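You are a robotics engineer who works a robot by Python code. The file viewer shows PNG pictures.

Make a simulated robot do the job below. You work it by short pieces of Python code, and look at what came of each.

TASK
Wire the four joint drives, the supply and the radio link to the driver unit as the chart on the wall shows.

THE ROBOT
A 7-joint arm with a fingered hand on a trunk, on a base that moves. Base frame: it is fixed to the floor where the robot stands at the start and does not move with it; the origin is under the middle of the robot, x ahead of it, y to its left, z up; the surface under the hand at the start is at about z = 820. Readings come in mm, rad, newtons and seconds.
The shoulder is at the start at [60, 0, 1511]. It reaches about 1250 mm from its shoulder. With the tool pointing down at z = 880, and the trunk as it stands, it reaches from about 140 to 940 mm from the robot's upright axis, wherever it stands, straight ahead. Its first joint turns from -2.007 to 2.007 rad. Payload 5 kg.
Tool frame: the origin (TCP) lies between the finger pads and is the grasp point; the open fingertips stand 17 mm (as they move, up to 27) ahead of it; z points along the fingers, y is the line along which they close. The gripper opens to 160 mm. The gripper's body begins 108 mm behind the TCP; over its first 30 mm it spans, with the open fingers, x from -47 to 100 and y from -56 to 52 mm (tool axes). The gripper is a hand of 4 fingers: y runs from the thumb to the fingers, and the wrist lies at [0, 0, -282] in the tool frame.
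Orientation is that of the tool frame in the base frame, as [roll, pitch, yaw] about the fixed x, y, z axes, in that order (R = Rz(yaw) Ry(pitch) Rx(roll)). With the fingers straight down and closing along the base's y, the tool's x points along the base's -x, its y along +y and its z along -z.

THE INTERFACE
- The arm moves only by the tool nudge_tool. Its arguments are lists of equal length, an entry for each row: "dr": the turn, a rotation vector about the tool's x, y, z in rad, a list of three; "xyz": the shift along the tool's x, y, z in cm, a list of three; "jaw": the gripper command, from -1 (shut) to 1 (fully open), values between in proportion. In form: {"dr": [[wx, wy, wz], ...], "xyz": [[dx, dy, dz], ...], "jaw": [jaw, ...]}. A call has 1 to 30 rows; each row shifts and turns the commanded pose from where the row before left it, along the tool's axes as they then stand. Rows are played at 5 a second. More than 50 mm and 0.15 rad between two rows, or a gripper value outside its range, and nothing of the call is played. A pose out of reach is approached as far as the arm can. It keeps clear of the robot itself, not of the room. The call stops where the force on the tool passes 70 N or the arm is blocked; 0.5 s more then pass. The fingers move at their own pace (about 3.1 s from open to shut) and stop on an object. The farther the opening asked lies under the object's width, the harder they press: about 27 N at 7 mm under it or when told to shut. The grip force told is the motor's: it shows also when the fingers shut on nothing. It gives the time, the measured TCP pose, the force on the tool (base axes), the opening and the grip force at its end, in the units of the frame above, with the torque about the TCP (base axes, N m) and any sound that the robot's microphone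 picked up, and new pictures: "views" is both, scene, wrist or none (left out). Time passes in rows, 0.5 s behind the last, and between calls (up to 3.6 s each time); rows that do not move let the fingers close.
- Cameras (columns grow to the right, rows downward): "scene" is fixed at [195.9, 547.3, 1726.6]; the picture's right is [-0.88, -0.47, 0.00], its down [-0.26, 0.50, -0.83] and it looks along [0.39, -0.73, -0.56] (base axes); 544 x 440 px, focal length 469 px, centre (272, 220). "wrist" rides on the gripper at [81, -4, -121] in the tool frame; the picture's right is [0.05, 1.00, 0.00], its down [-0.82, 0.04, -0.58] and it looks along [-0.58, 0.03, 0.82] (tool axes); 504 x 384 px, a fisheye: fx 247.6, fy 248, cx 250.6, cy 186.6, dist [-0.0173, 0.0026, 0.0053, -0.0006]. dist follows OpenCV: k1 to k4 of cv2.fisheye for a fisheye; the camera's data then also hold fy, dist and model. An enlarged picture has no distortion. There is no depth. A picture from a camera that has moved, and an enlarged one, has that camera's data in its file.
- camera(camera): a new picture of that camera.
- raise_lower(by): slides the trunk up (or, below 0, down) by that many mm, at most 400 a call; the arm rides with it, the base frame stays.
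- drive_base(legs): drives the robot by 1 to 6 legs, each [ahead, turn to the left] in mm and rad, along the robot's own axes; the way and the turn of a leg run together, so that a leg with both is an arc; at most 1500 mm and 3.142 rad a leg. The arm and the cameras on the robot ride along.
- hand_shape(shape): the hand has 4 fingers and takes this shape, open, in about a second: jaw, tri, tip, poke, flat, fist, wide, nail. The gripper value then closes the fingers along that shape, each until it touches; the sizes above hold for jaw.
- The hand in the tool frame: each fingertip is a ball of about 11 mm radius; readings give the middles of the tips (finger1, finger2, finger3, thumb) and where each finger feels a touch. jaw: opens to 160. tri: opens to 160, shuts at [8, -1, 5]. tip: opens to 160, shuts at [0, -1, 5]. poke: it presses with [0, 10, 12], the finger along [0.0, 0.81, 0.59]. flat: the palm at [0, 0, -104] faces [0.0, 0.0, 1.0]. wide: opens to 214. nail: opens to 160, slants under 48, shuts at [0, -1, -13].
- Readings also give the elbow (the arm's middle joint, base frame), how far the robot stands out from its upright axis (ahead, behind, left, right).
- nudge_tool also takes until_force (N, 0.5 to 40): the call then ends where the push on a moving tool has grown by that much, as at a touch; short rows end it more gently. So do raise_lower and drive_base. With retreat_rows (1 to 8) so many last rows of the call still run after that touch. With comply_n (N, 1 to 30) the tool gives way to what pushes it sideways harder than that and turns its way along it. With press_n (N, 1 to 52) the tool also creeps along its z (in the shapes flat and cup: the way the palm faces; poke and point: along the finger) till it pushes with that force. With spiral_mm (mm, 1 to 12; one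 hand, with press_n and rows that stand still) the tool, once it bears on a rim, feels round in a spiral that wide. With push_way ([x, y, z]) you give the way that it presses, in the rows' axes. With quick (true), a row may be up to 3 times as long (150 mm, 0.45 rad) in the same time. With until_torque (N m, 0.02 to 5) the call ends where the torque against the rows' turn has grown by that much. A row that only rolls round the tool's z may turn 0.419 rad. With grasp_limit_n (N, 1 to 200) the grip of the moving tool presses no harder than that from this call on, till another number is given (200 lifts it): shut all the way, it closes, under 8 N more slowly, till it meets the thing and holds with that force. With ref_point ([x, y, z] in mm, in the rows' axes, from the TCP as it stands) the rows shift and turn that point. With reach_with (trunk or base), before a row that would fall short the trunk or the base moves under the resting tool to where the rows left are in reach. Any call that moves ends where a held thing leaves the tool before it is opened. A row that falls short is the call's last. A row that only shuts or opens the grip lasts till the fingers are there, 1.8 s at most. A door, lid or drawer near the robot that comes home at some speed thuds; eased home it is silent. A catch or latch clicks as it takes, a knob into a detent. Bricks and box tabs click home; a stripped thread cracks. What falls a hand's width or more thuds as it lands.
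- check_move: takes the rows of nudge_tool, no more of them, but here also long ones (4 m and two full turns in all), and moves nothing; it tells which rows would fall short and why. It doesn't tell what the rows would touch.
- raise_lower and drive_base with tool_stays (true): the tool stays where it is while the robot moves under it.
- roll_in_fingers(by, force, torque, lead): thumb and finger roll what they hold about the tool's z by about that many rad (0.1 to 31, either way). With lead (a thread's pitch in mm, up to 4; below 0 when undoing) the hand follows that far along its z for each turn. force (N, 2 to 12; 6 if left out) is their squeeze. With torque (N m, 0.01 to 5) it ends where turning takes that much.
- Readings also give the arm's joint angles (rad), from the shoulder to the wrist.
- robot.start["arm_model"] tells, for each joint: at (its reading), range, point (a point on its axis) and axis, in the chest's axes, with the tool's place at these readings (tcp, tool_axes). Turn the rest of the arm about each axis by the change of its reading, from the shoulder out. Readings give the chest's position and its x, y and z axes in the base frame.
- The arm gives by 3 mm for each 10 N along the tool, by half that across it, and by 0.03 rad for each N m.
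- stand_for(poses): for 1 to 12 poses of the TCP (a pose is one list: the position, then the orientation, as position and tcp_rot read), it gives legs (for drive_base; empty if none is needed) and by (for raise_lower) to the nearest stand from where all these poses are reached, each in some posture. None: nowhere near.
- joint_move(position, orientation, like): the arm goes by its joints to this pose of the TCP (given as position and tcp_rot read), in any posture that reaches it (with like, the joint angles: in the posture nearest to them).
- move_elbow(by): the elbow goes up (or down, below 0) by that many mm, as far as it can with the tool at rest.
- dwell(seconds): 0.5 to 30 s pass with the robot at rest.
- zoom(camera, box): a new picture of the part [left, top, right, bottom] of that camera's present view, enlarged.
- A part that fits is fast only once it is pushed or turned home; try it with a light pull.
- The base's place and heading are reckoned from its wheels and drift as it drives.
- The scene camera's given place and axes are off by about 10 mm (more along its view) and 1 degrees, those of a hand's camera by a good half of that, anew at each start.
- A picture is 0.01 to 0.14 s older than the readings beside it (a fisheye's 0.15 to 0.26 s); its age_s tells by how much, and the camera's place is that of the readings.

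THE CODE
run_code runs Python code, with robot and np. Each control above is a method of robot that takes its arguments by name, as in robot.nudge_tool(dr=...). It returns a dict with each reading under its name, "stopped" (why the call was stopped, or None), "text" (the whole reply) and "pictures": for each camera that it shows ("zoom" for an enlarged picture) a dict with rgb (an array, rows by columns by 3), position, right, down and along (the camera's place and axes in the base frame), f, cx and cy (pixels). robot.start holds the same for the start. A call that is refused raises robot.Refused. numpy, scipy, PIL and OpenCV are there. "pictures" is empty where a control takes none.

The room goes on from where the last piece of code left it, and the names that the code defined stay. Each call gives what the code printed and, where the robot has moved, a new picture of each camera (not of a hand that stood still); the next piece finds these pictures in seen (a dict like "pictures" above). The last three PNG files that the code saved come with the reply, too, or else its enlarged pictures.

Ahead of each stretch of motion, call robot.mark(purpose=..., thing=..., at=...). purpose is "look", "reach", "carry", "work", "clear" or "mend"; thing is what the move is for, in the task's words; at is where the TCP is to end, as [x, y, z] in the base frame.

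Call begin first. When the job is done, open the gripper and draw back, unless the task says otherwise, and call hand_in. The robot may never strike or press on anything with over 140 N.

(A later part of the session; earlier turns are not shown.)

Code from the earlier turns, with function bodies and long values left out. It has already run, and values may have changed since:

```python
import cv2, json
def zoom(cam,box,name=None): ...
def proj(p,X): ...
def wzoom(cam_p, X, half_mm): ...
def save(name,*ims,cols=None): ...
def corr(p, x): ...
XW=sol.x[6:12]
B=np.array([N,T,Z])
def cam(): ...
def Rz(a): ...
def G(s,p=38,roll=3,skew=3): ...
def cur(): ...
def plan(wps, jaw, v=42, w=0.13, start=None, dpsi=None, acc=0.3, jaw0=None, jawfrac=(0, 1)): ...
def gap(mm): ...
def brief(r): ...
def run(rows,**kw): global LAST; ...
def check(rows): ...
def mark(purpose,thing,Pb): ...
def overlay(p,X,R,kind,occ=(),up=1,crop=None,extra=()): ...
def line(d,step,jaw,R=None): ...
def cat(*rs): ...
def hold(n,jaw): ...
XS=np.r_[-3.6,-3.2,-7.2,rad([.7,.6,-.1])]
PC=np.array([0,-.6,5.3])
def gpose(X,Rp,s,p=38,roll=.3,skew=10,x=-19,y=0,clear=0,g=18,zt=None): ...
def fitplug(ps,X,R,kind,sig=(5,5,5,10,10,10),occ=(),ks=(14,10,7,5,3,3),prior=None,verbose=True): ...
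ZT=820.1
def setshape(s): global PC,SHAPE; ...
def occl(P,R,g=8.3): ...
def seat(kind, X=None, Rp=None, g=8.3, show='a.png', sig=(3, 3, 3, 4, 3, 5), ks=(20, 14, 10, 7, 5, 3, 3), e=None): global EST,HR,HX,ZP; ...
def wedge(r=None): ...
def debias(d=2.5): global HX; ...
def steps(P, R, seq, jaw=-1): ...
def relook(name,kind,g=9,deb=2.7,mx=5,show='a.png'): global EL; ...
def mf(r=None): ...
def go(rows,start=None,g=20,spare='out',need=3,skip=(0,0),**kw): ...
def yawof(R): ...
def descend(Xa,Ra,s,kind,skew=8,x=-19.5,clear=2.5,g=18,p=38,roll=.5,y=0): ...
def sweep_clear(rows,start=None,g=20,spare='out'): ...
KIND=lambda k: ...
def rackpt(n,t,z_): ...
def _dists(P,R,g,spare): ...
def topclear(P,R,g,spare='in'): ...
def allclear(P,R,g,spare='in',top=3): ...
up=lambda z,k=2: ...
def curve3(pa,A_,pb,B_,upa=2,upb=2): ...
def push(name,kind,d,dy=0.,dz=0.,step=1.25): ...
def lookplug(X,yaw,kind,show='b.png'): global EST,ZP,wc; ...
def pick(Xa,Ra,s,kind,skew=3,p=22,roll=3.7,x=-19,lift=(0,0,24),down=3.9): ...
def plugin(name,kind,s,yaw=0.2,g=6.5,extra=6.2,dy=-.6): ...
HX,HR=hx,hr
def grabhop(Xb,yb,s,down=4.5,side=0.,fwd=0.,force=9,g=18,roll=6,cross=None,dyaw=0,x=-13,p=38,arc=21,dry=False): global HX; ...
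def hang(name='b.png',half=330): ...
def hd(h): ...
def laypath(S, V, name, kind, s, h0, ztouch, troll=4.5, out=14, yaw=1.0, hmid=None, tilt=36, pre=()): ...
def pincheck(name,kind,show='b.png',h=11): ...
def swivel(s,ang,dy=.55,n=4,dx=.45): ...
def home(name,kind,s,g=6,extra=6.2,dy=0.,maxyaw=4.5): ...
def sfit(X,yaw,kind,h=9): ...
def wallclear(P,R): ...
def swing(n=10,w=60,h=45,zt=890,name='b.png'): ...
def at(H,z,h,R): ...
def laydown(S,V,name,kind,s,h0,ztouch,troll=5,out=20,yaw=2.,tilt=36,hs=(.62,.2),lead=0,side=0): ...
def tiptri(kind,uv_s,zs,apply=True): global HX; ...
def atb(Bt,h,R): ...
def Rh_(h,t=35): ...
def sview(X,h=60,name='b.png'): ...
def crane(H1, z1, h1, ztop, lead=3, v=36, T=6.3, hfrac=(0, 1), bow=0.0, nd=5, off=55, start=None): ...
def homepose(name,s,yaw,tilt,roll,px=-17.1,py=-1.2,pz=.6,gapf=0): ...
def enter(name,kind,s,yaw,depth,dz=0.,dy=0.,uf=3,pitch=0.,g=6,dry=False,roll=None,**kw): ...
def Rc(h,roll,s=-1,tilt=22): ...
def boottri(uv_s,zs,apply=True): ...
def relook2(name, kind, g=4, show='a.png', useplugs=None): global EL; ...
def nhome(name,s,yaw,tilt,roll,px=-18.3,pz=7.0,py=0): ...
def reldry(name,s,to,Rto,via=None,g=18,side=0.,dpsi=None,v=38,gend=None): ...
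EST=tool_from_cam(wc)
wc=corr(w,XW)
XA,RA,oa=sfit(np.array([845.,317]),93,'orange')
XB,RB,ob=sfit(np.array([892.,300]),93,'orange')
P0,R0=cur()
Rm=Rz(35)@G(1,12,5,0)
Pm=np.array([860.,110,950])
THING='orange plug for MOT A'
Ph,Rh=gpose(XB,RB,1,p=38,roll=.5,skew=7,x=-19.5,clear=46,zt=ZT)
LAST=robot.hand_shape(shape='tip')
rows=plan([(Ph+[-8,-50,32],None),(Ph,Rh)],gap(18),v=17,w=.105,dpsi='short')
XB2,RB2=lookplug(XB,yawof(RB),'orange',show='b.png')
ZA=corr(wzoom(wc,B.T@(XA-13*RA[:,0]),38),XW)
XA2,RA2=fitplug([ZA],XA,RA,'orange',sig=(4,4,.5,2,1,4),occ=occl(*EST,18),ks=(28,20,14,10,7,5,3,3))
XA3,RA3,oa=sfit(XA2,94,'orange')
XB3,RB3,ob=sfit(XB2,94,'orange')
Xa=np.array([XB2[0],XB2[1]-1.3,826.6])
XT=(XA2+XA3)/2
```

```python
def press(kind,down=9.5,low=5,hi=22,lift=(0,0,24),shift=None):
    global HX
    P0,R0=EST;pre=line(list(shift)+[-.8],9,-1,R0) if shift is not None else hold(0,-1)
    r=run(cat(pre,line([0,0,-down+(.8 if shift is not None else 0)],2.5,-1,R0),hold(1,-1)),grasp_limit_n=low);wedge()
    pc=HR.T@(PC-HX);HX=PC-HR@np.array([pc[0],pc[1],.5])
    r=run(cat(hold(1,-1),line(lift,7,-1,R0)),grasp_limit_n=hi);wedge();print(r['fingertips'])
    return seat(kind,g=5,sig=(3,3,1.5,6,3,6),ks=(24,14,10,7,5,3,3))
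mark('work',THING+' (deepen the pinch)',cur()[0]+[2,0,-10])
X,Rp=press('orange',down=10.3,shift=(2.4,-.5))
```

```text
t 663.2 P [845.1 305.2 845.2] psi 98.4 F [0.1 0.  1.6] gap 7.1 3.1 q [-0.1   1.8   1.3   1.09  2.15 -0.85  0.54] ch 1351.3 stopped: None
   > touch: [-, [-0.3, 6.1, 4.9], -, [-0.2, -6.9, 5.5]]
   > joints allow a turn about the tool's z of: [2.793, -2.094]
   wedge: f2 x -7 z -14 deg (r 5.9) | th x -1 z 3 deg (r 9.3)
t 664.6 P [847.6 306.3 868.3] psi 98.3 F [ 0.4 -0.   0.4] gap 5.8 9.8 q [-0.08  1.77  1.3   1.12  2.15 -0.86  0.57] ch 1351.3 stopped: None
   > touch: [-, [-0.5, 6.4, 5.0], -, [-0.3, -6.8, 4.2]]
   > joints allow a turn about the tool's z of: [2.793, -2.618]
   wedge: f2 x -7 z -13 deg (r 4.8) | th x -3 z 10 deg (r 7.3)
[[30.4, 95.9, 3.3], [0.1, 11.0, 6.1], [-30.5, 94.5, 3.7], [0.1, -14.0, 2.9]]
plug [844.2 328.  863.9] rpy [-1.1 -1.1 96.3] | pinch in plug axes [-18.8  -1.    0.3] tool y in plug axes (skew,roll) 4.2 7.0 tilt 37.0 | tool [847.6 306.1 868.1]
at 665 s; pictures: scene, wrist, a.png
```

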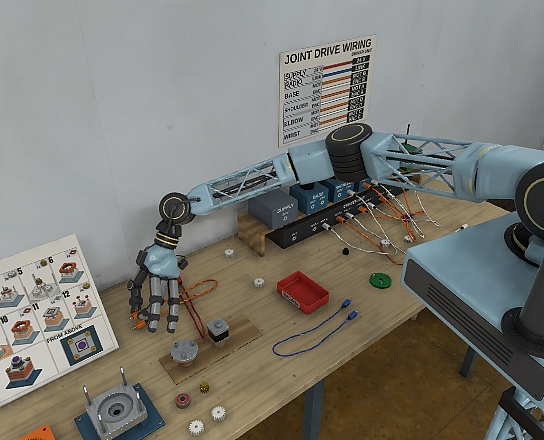

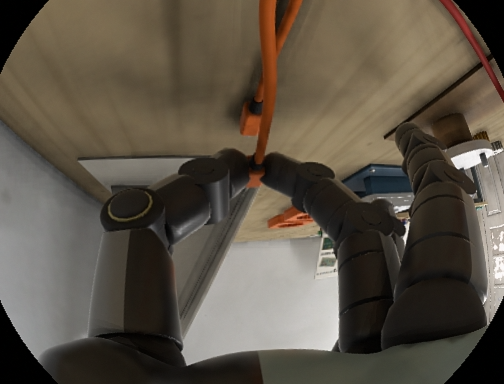

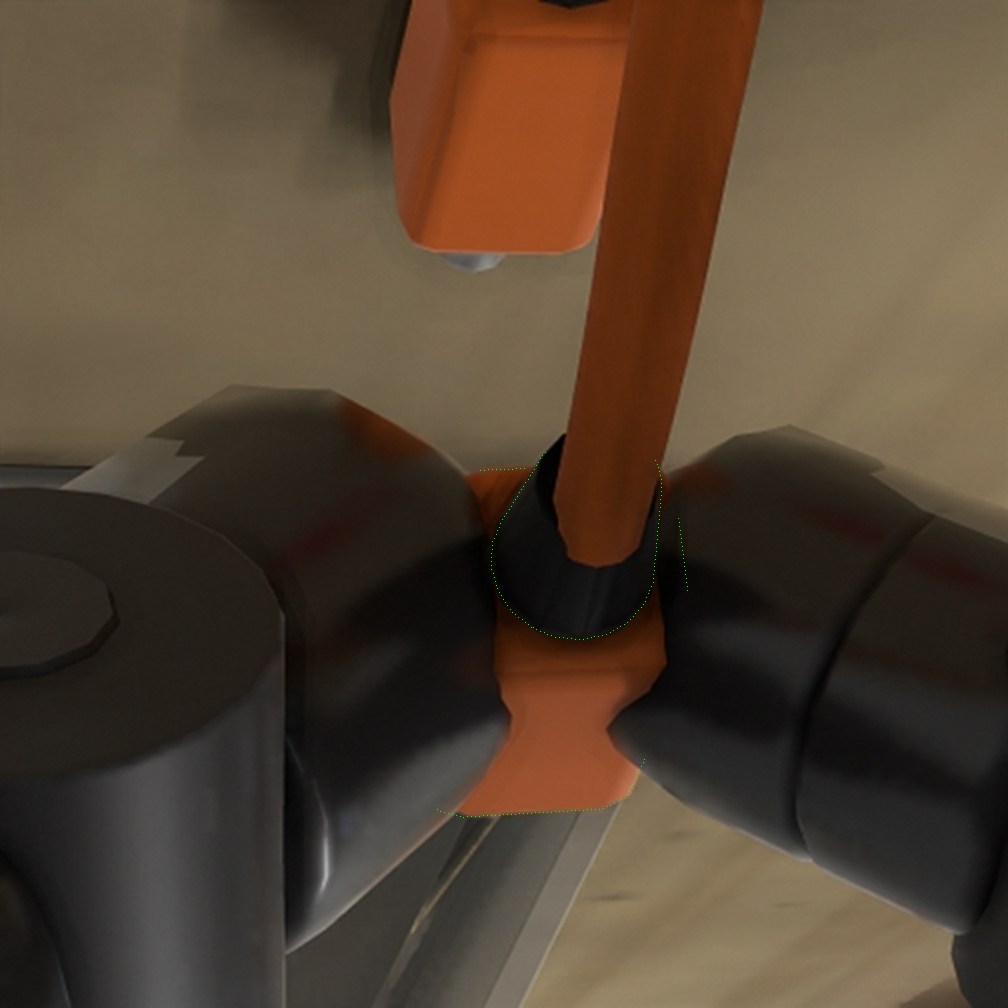

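```python
P0,R0=cur();h=yawof(R0@HR);print(h)
Pt=at(np.array([842.,305]),1312,h,R0)
wps=[(P0+[-3,-5,110],None),(P0+[-6,10,260],None),(Pt,R0)]
rows=plan(wps,-1,v=34,acc=.22,dpsi='short');mark('carry',THING,Pt)
r=go(rows,g=7,spare='in',need=5,grasp_limit_n=27)
hang('a.png');z=sview([845,305,870],h=40)
```

```text
96.00253319324533
path clearance [31, 46, 68, 85, 86, 87, 87, 88, 89, 89, 90, 91, 92, 93, 93, 94, 94] things min 41 at row 0
t 668.5 P [ 835.3  356.7 1316.3] psi 98.4 F [0.2 0.7 0. ] gap 5.9 11.9 q [-0.12  1.29  1.53  1.16  2.35 -1.18  0.87] ch 1351.3 stopped: None
   > touch: [-, [0.2, 6.5, 5.2], -, [-0.1, -7.5, 4.1]]
   > joints allow a turn about the tool's z of: [2.269, -4.014]
at 671 s; pictures: scene, wrist, a.png, b.png
```

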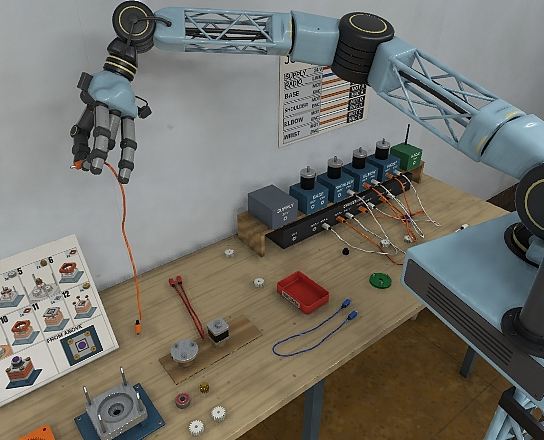

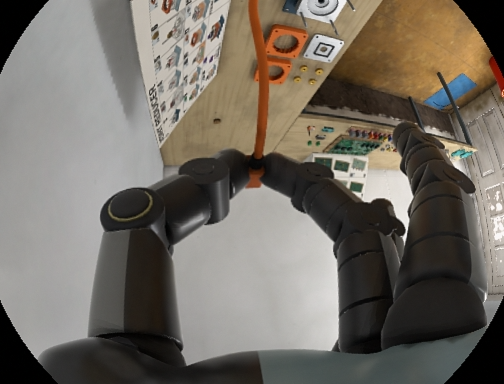

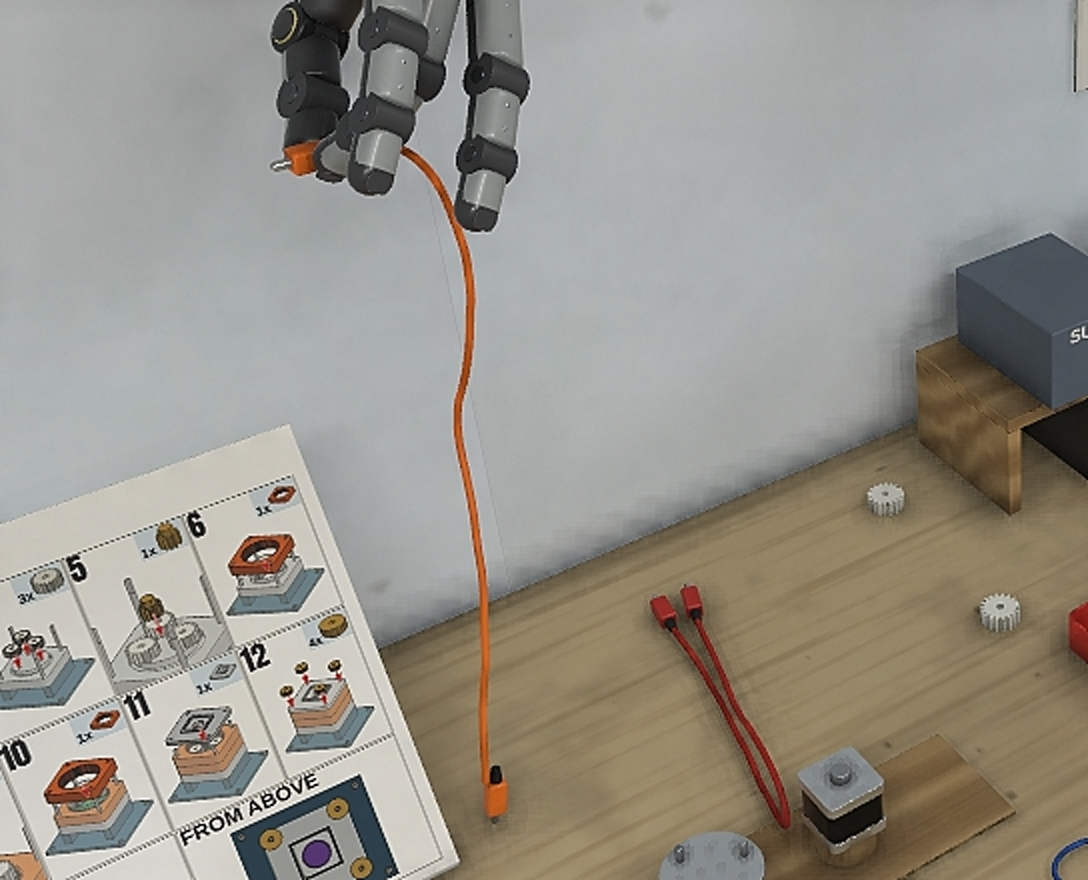

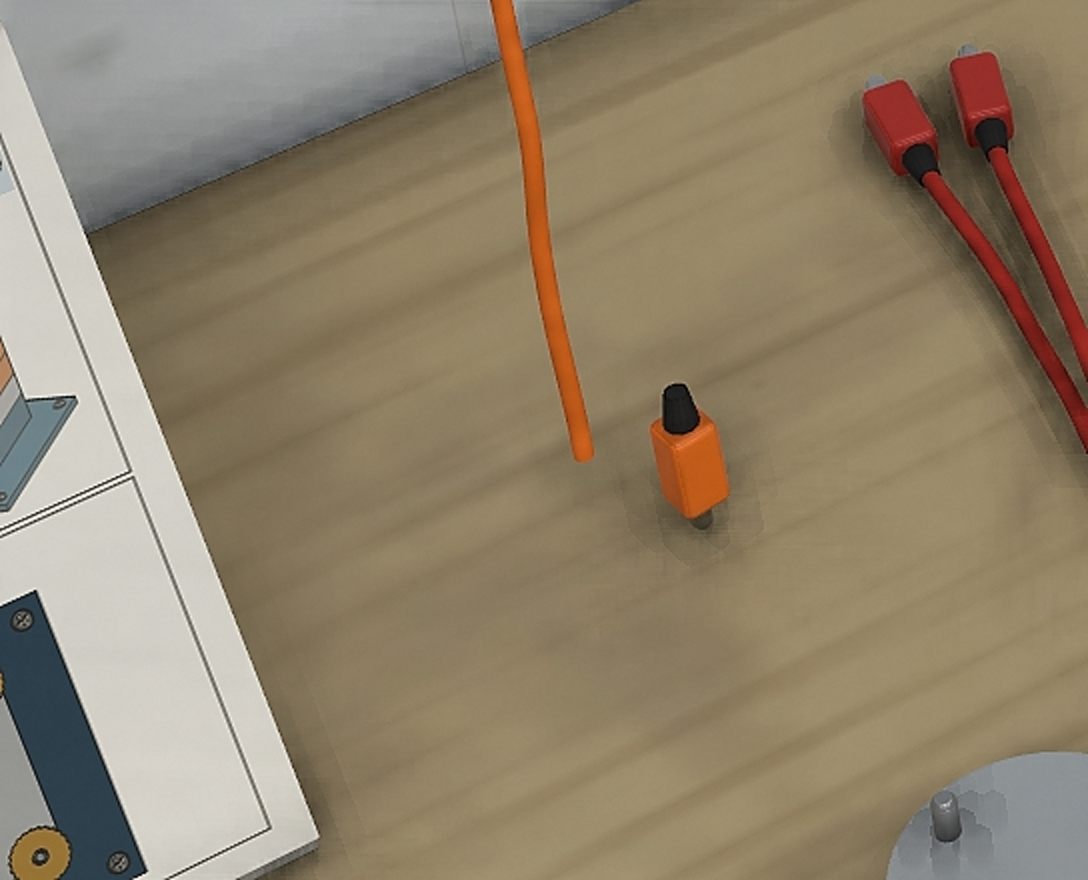

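```python
S_=np.array([497.,-620])
rows,e=crane(S_,1325,76,1385,lead=1,v=44,bow=28,hfrac=(0,1),nd=6)
dn=line([0,0,-36],6,-1,e[1])
mark('carry',THING,e[0]-[0,0,36])
c_=check(rows);m=sweep_clear(rows,None,7,'in')
if 'every row is in reach' in c_['text'] and len(rows['dr'])<=30:
    r=run(rows,grasp_limit_n=27);r=run(dn);hang('a.png');w=cam();save('b.png',up(w))
```

```text
30 rows, max step 44 mm 0.015 rad
30 rows: every row is in reach
fingertips at the last pose, as now bent (base frame): [[138.0, -694.0, 1317.0], [222.0, -722.0, 1327.0], [167.0, -657.0, 1355.0], [242.0, -737.0, 1326.0]]
path clearance [95, 96, 99, 104, 111, 120, 131, 144, 158, 172, 187, 202, 217, 233, 250, 265, 281, 296, 312, 329, 345, 363, 381, 399, 415, 429, 439, 447, 449, 448] things min 222 at row 0
t 678.2 P [ 510.5 -572.1 1329.4] psi 78.7 F [-0.4  0.4  0.5] gap 4.7 12.2 q [ 1.64  1.51  1.92  1.79  2.4  -1.81  0.39] ch 1352.9 stopped: None
   > touch: [-, [0.8, 5.4, 5.0], -, [0.5, -7.0, 4.5]]
   > joints allow a turn about the tool's z of: [3.142, -3.491]
t 680.1 P [ 509.7 -572.  1292.8] psi 78.7 F [-0.7  0.8 -0.3] gap 4.8 12.6 q [ 1.66  1.55  1.87  1.82  2.36 -1.78  0.36] ch 1353.0 stopped: None
   > touch: [-, [0.6, 6.1, 4.9], -, [-0.1, -6.7, 4.9]]
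   > joints allow a turn about the tool's z of: [3.142, -3.491]
at 680 s; pictures: scene, wrist, a.png, b.png
```

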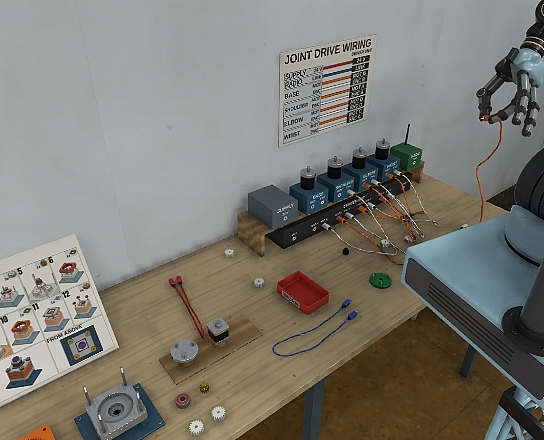

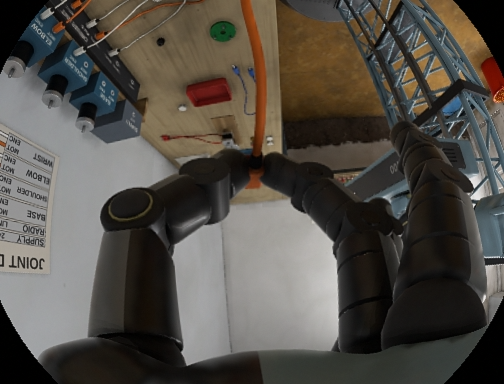

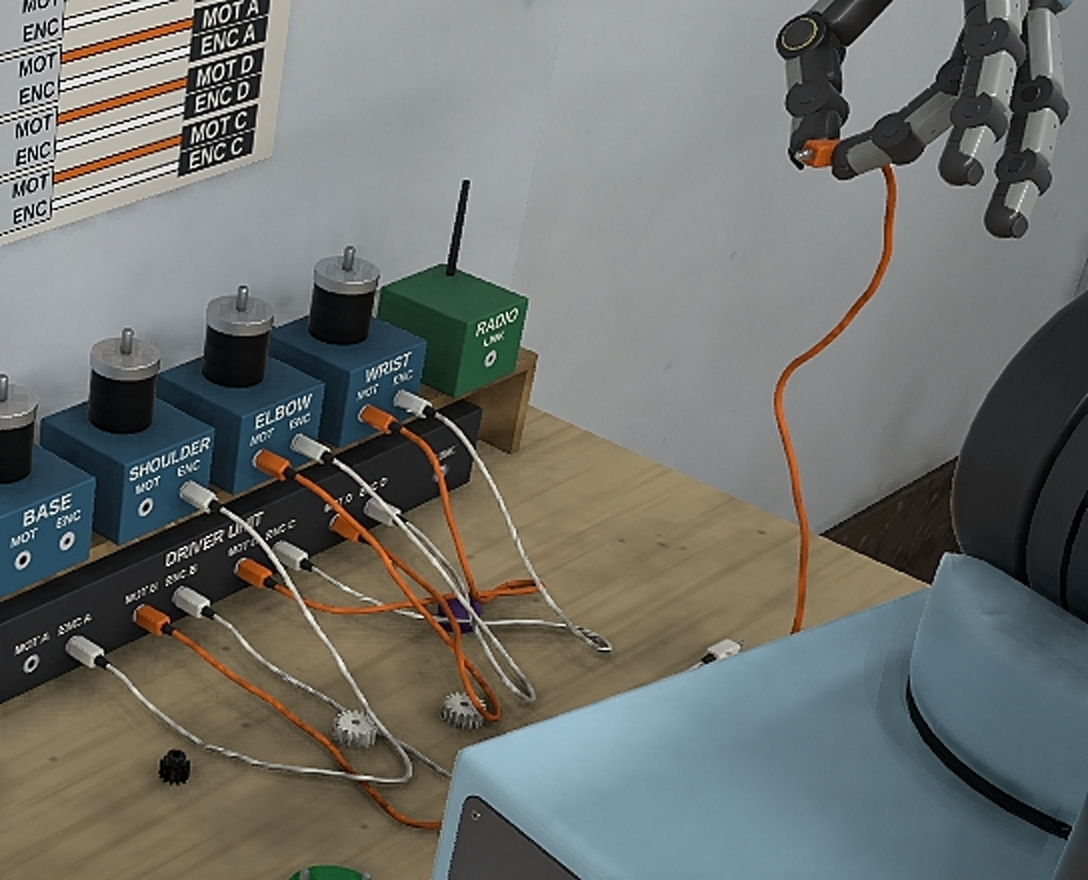

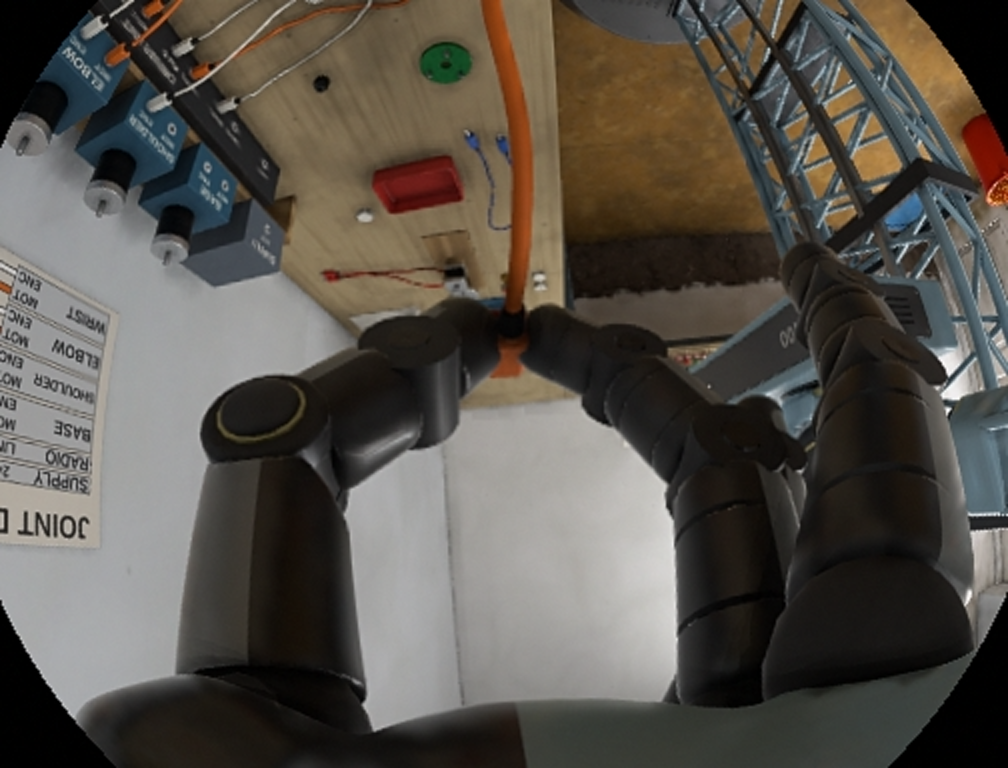

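```python
z=hang('a.png');im=up(z)
for n_,col in((440,(255,0,0)),(497,(0,255,0)),(550,(0,0,255))):
    for zz in range(820,1300,20):
        q=proj(z,B.T@np.array([n_,-620,zz]))*2;cv2.circle(im,(int(q[0]),int(q[1])),2,col,-1)
save('a.png',im)
```

```text
at 680 s; pictures: a.png
```

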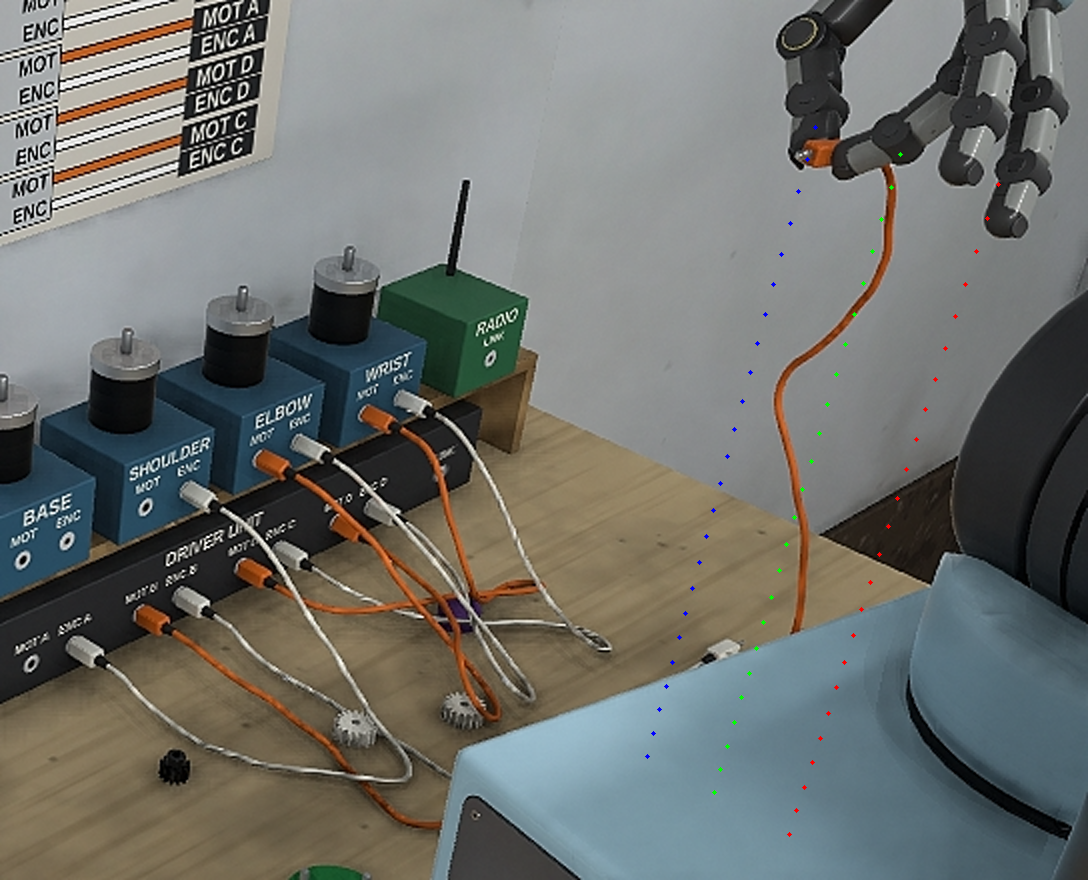

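```python
X,Rp=seat('orange',g=5,sig=(3,3,2,4,4,6),show=None)
rows,Pt=laydown(np.array([487.,-620]),np.array([600.,-385]),'lAM','orange',1,80,1305,troll=3.2,out=20,yaw=3.5,tilt=36,lead=10,side=-26)
mark('carry',THING,Pt)
r=go(rows,g=7,spare='in',need=0,grasp_limit_n=27)
F0=mf();X,Rp=relook('lAM','orange',g=6,deb=0)
zs=pincheck('lAM','orange');z=corr(zoom('scene',[270,170,430,299]),XS);save('c.png',up(z))
```

```text
plug [ 515.1 -551.4 1290.1] rpy [-1.3 -5.2 76.5] | pinch in plug axes [-18.1  -0.3   0.2] tool y in plug axes (skew,roll) 3.7 7.5 tilt 32.8 | tool [ 510.4 -572.2 1292.8]
[[530, -497, 1264], [565, -425, 1211], [607, -338, 1114], [642, -299, 1019], [704, -343, 969], [764, -360, 909], [812, -339, 861], [824, -331, 849]]
path clearance [421, 417, 410, 400, 391, 380, 365, 348, 332, 317, 303, 290, 278, 265, 249, 233, 220, 207, 186, 167, 153, 144, 137, 128, 117, 107, 97, 86, 73, 57, 38, 18, 9, 6, 2] things min 50 at row 30
35 rows: every row is in reach
fingertips at the last pose, as now bent (base frame): [[622.0, -546.0, 835.0], [622.0, -633.0, 846.0], [670.0, -563.0, 868.0], [613.0, -656.0, 847.0]]
t 684.2 P [ 627.3 -308.3 1055.5] psi 78.6 F [-0.3  0.6 -0.2] gap 4.6 15.4 q [ 1.36  1.72  1.51  2.16  1.92 -1.22  0.72] ch 1349.9 stopped: None
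   > touch: [-, [0.5, 5.8, 5.6], -, [-0.4, -6.7, 4.6]]
   > joints allow a turn about the tool's z of: [2.967, -1.571]
t 688.3 P [ 826.1 -332.7  850.1] psi 6.1 F [ 0.3 -0.3 -1. ] gap 4.5 12.7 q [ 1.1   1.86  1.21  1.98  0.77 -0.92  2.42] ch 1352.2 stopped: None
   > touch: [-, [0.7, 5.5, 4.8], -, [0.9, -6.0, 3.9]]
   > joints allow a turn about the tool's z of: [0.0, -6.283]
   mean F (bench) [ 0.3 -0.3 -1. ]
pnp ['lAM', 'uBE', 'uBM'] cost 4.7 shift [-0.7 -0.2 -0.2] turn [ 0.26 -0.08  0.02]
plug [ 847.  -331.6  843.7] rpy [-2.4  1.2  3.5] | pinch in plug axes [-19.3  -0.5   1. ] tool y in plug axes (skew,roll) 3.4 5.4 tilt 33.7 | tool [ 824.9 -333.2  849.6]
tip-socket [-17.6  -1.9  -0.8] face gap 27.1
at 690 s; pictures: scene, wrist, a.png, b.png, c.png
```

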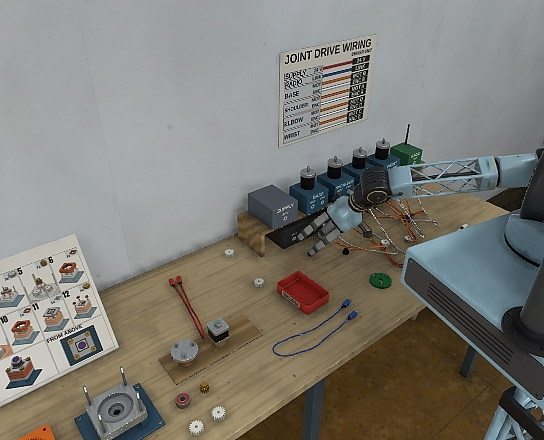

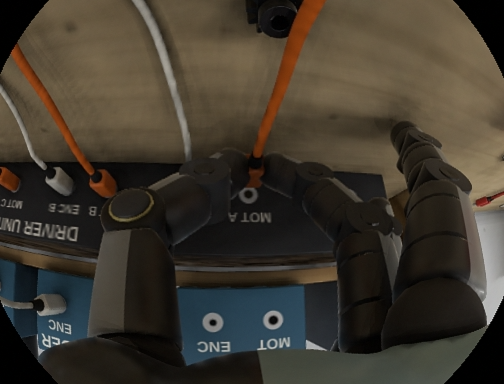

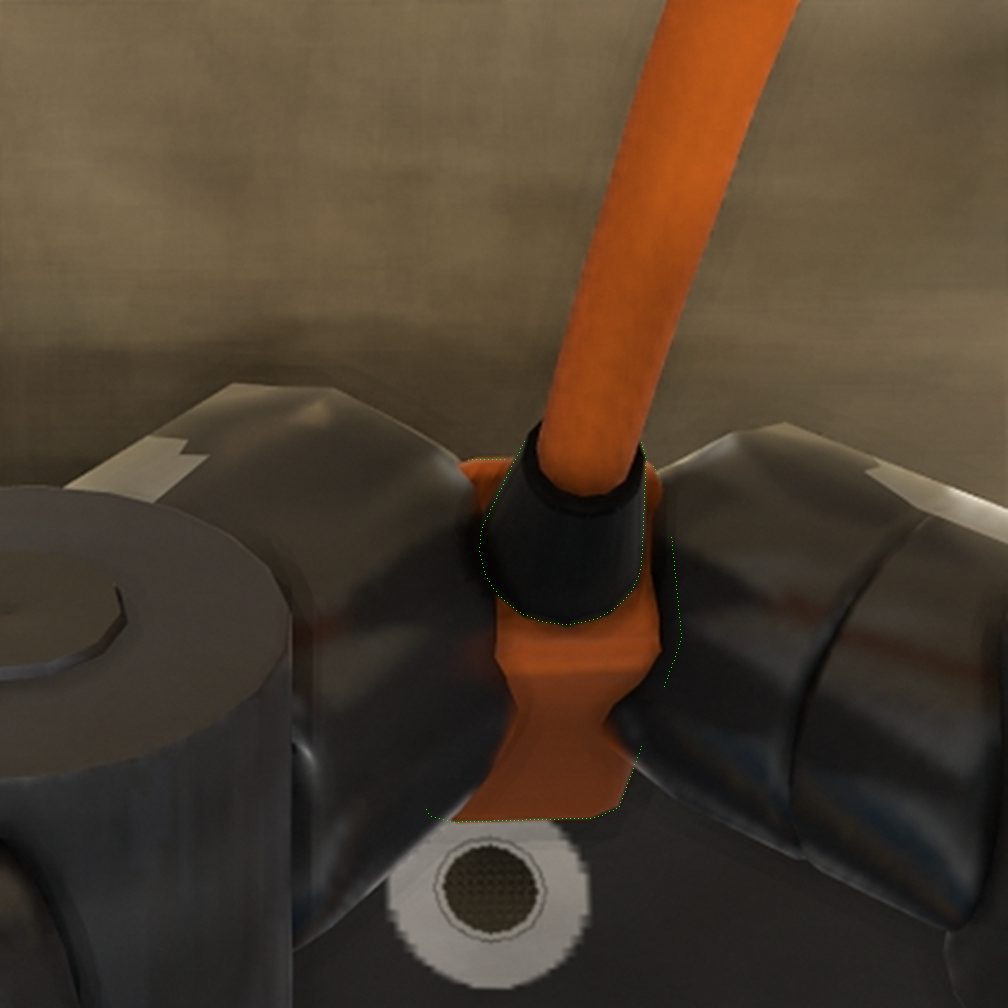

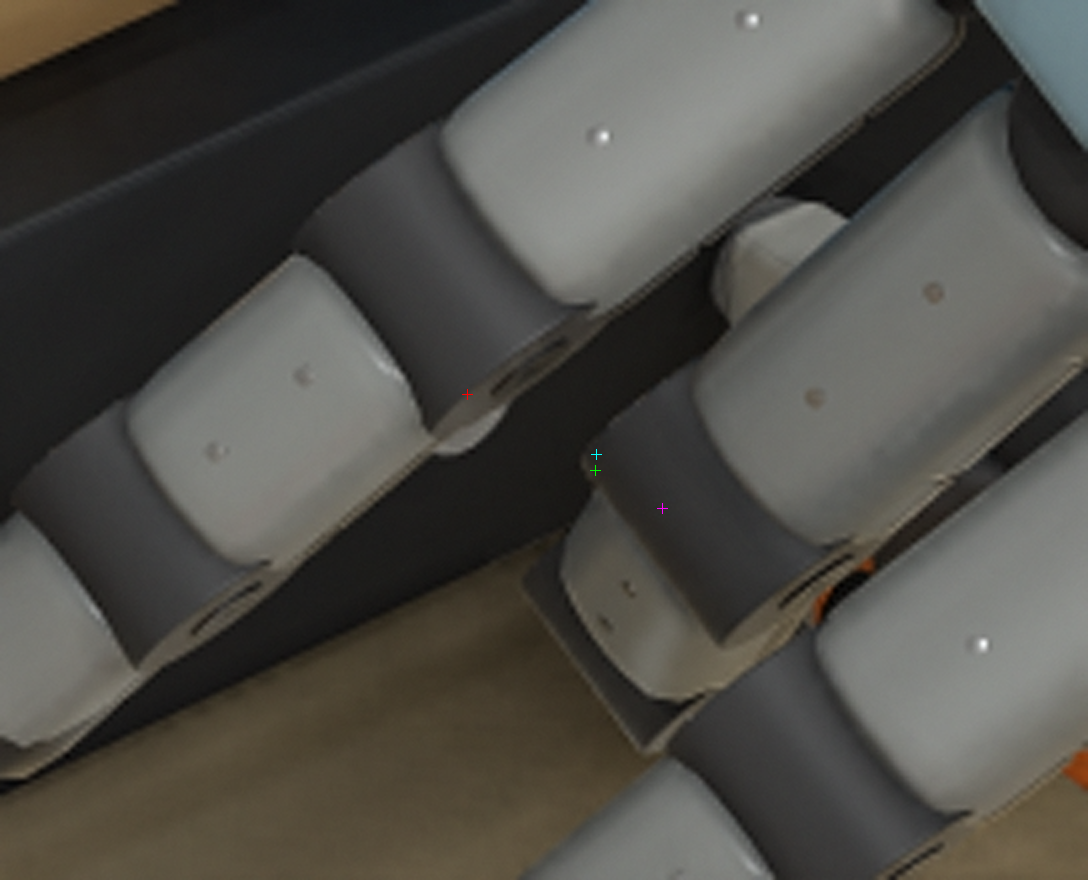

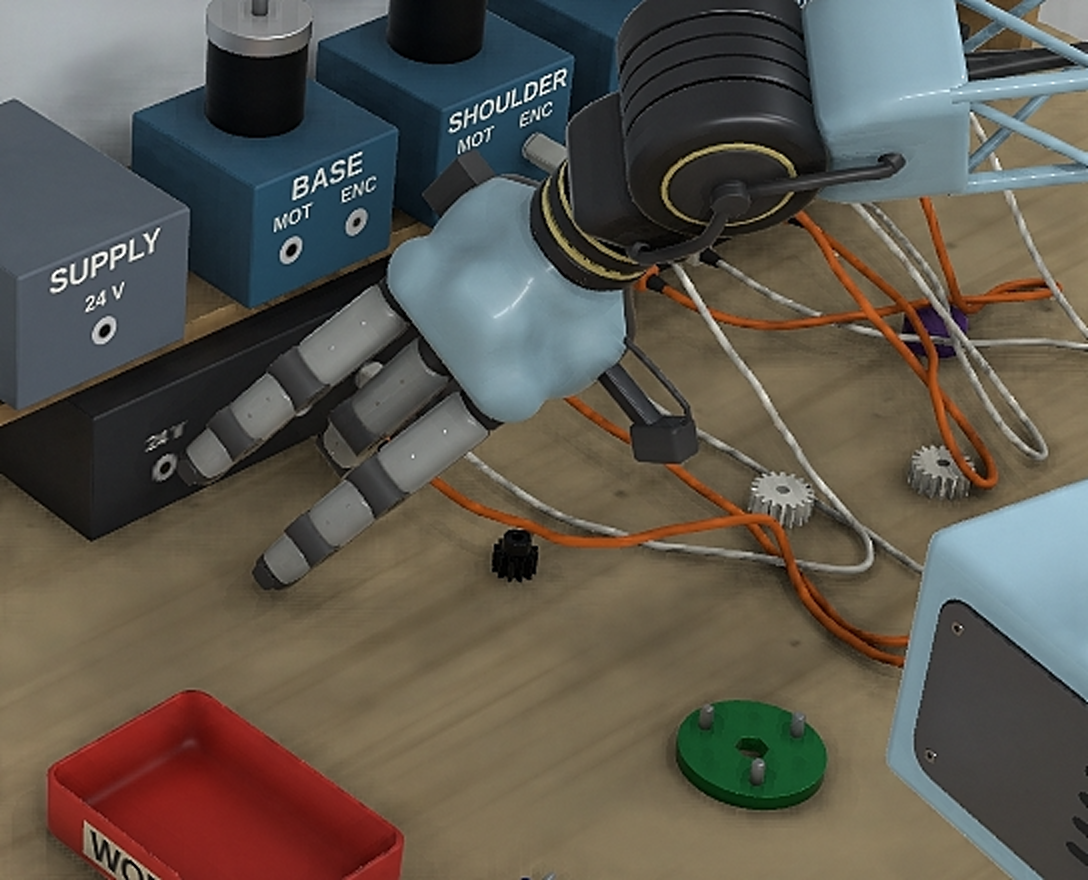

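```python
Zs=[pincheck('lAM','orange',show='b.png',h=8) for i in range(6)];zs=Zs[0]
im=np.mean([z_['rgb'].astype(float) for z_ in Zs],0);P,R=EST;X=P+R@HX;Rp=R@HR
q=proj(zs,B.T@(X+6.8*Rp[:,0]));sc=zs['f']/np.linalg.norm(B.T@X-zs['position']);print(q,sc)
u0,v0=int(q[0])-50,int(q[1])-50;cr=np.clip((im[v0:v0+100,u0:u0+100]-15)*4.5,0,255).astype(np.uint8);cr=cv2.resize(cr,None,fx=8,fy=8,interpolation=cv2.INTER_CUBIC)
cv2.circle(cr,(int((q[0]-u0+.5)*8),int((q[1]-v0+.5)*8)),int(2.7*sc*8),(0,255,0),1);save('b.png',cr)
z=sview([715,-350,840],h=22,name='a.png')
```

```text
[307.  240.8] 4.814646259435184
at 690 s; pictures: b.png, a.png
```

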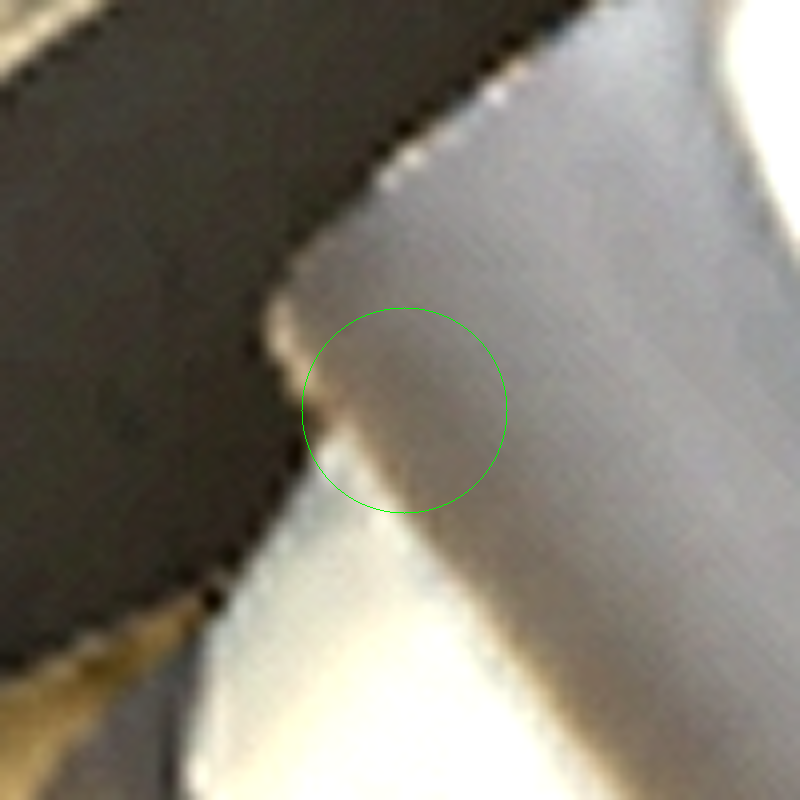

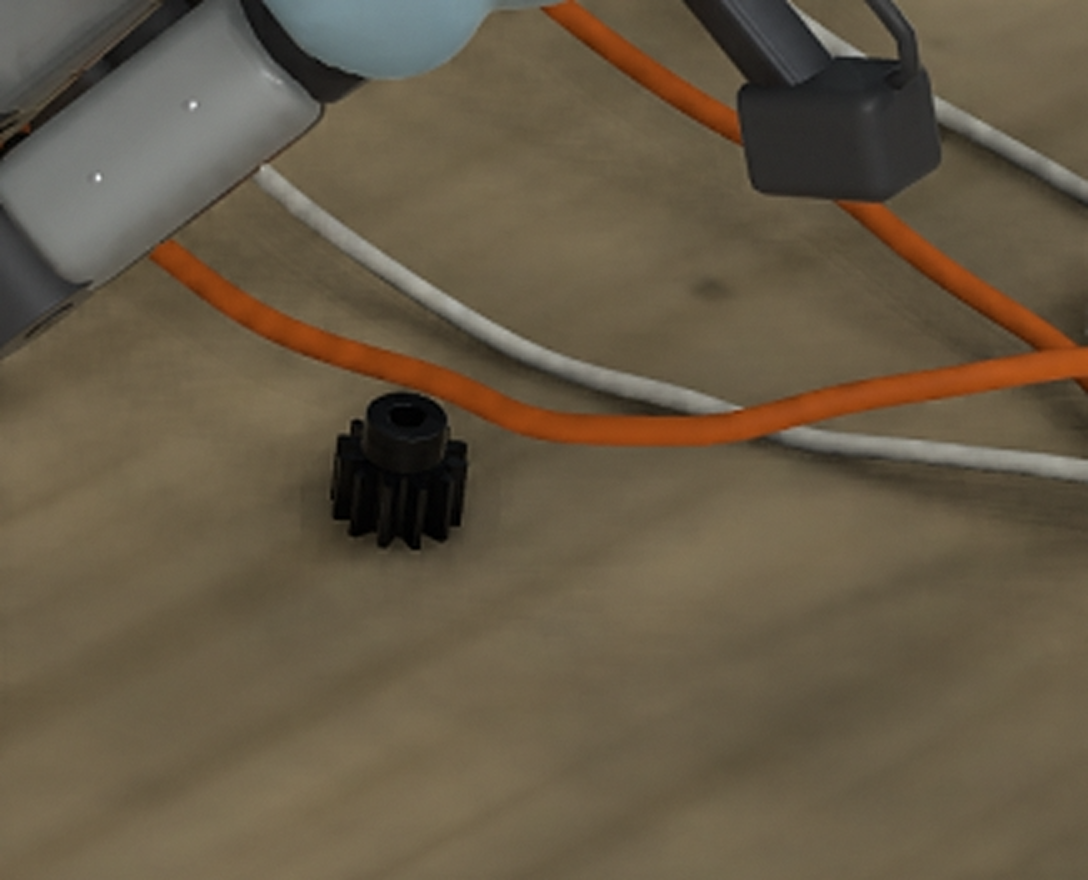

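```python
debias(1.2)
for yw,rl in((3.5,-2.4),(4,-2.4),(4,-1.5)): enter('lAM','orange',1,yw,3.8,pitch=0,roll=rl,g=5,dry=True)
P0,R0=cur();rows,_,_=steps(P0,R0,[([7,1,0],Rz(1))]*4);check(rows)
```

```text
at the mouth: sparenail/driver -0.2, th/PlAE 0.4, spare/driver 1.1, sparenail/table 1.3 | home: sparenail/driver -5.9, spare/driver -4.6, th/PlAE -0.5
at the mouth: th/PlAE 0.1, sparenail/driver 0.7, sparenail/table 1.3, spare/driver 2.0 | home: sparenail/driver -5.0, spare/driver -3.7, th/PlAE -0.8
at the mouth: th/PlAE -0.3, sparenail/driver 0.6, spare/driver 1.9, th/BlAE 2.8 | home: sparenail/driver -5.1, spare/driver -3.8, th/PlAE -1.2
4 rows: every row is in reach
fingertips at the last pose, as now bent (base frame): [[643.0, -553.0, 835.0], [648.0, -640.0, 846.0], [692.0, -568.0, 867.0], [641.0, -664.0, 847.0]]
at 690 s; pictures: scene, wrist
```

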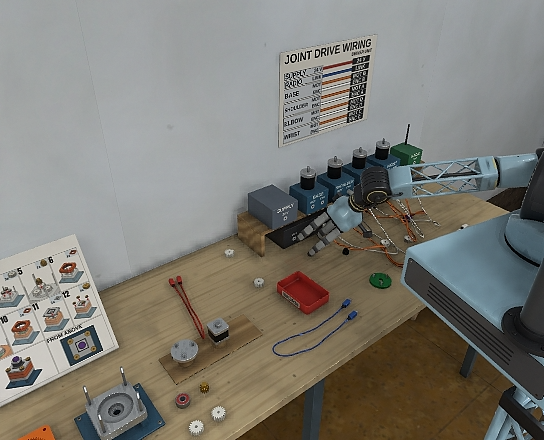

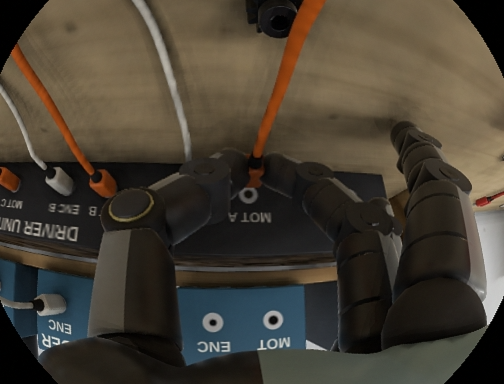

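```python
r=enter('lAM','orange',1,3.8,4.0,pitch=0,roll=-2.1,uf=5,g=5)
X,Rp=relook2('lAM','orange',g=5);zs=pincheck('lAM','orange')
```

```text
at the mouth: th/PlAE -0.0, sparenail/driver 0.1, spare/driver 1.4, sparenail/table 1.9 | home: sparenail/driver -5.4, spare/driver -4.1, th/PlAE -0.8
t 693.0 P [ 846.8 -329.   850.4] psi 5.8 F [-1.4 -0.2  0.2] gap 5.0 27.3 q [ 1.07  1.87  1.23  1.94  0.77 -0.89  2.41] ch 1352.2 stopped: stopped in row 13: the force on the tool changed by as much as was asked; the commanded pose now lies on the row's line, as far along as the tool got
   > mean force: [-5.26, 1.77, -0.12]
   > touch: [-, [0.1, 6.5, 3.8], -, [-0.2, -6.6, 4.0]]
   > joints allow a turn about the tool's z of: [0.0, -6.283]
   > stopped in row 13: the force on the tool changed by as much as was asked; the commanded pose now lies on the row's line, as far along as the tool got
   mean F (bench) [-5.5 -0.6 -0.1]
   wedge: f2 x -5 z -21 deg (r 5.0) | th x -2 z 12 deg (r 6.8)
pnp ['lV', 'uBE', 'uBM'] cost 0.7 shift [ 0.1 -1.  -0.3] turn [ 0.15 -0.04 -0.01]
plug [ 868.6 -329.5  844.7] rpy [-2.6  0.2  2.9] | pinch in plug axes [-18.7  -0.8   0.5] tool y in plug axes (skew,roll) 4.2 6.0 tilt 33.8 | tool [ 847.  -331.2  849.8]
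tip-socket [4.  0.1 0.4] face gap 5.5
at 693 s; pictures: scene, wrist, a.png, b.png
```

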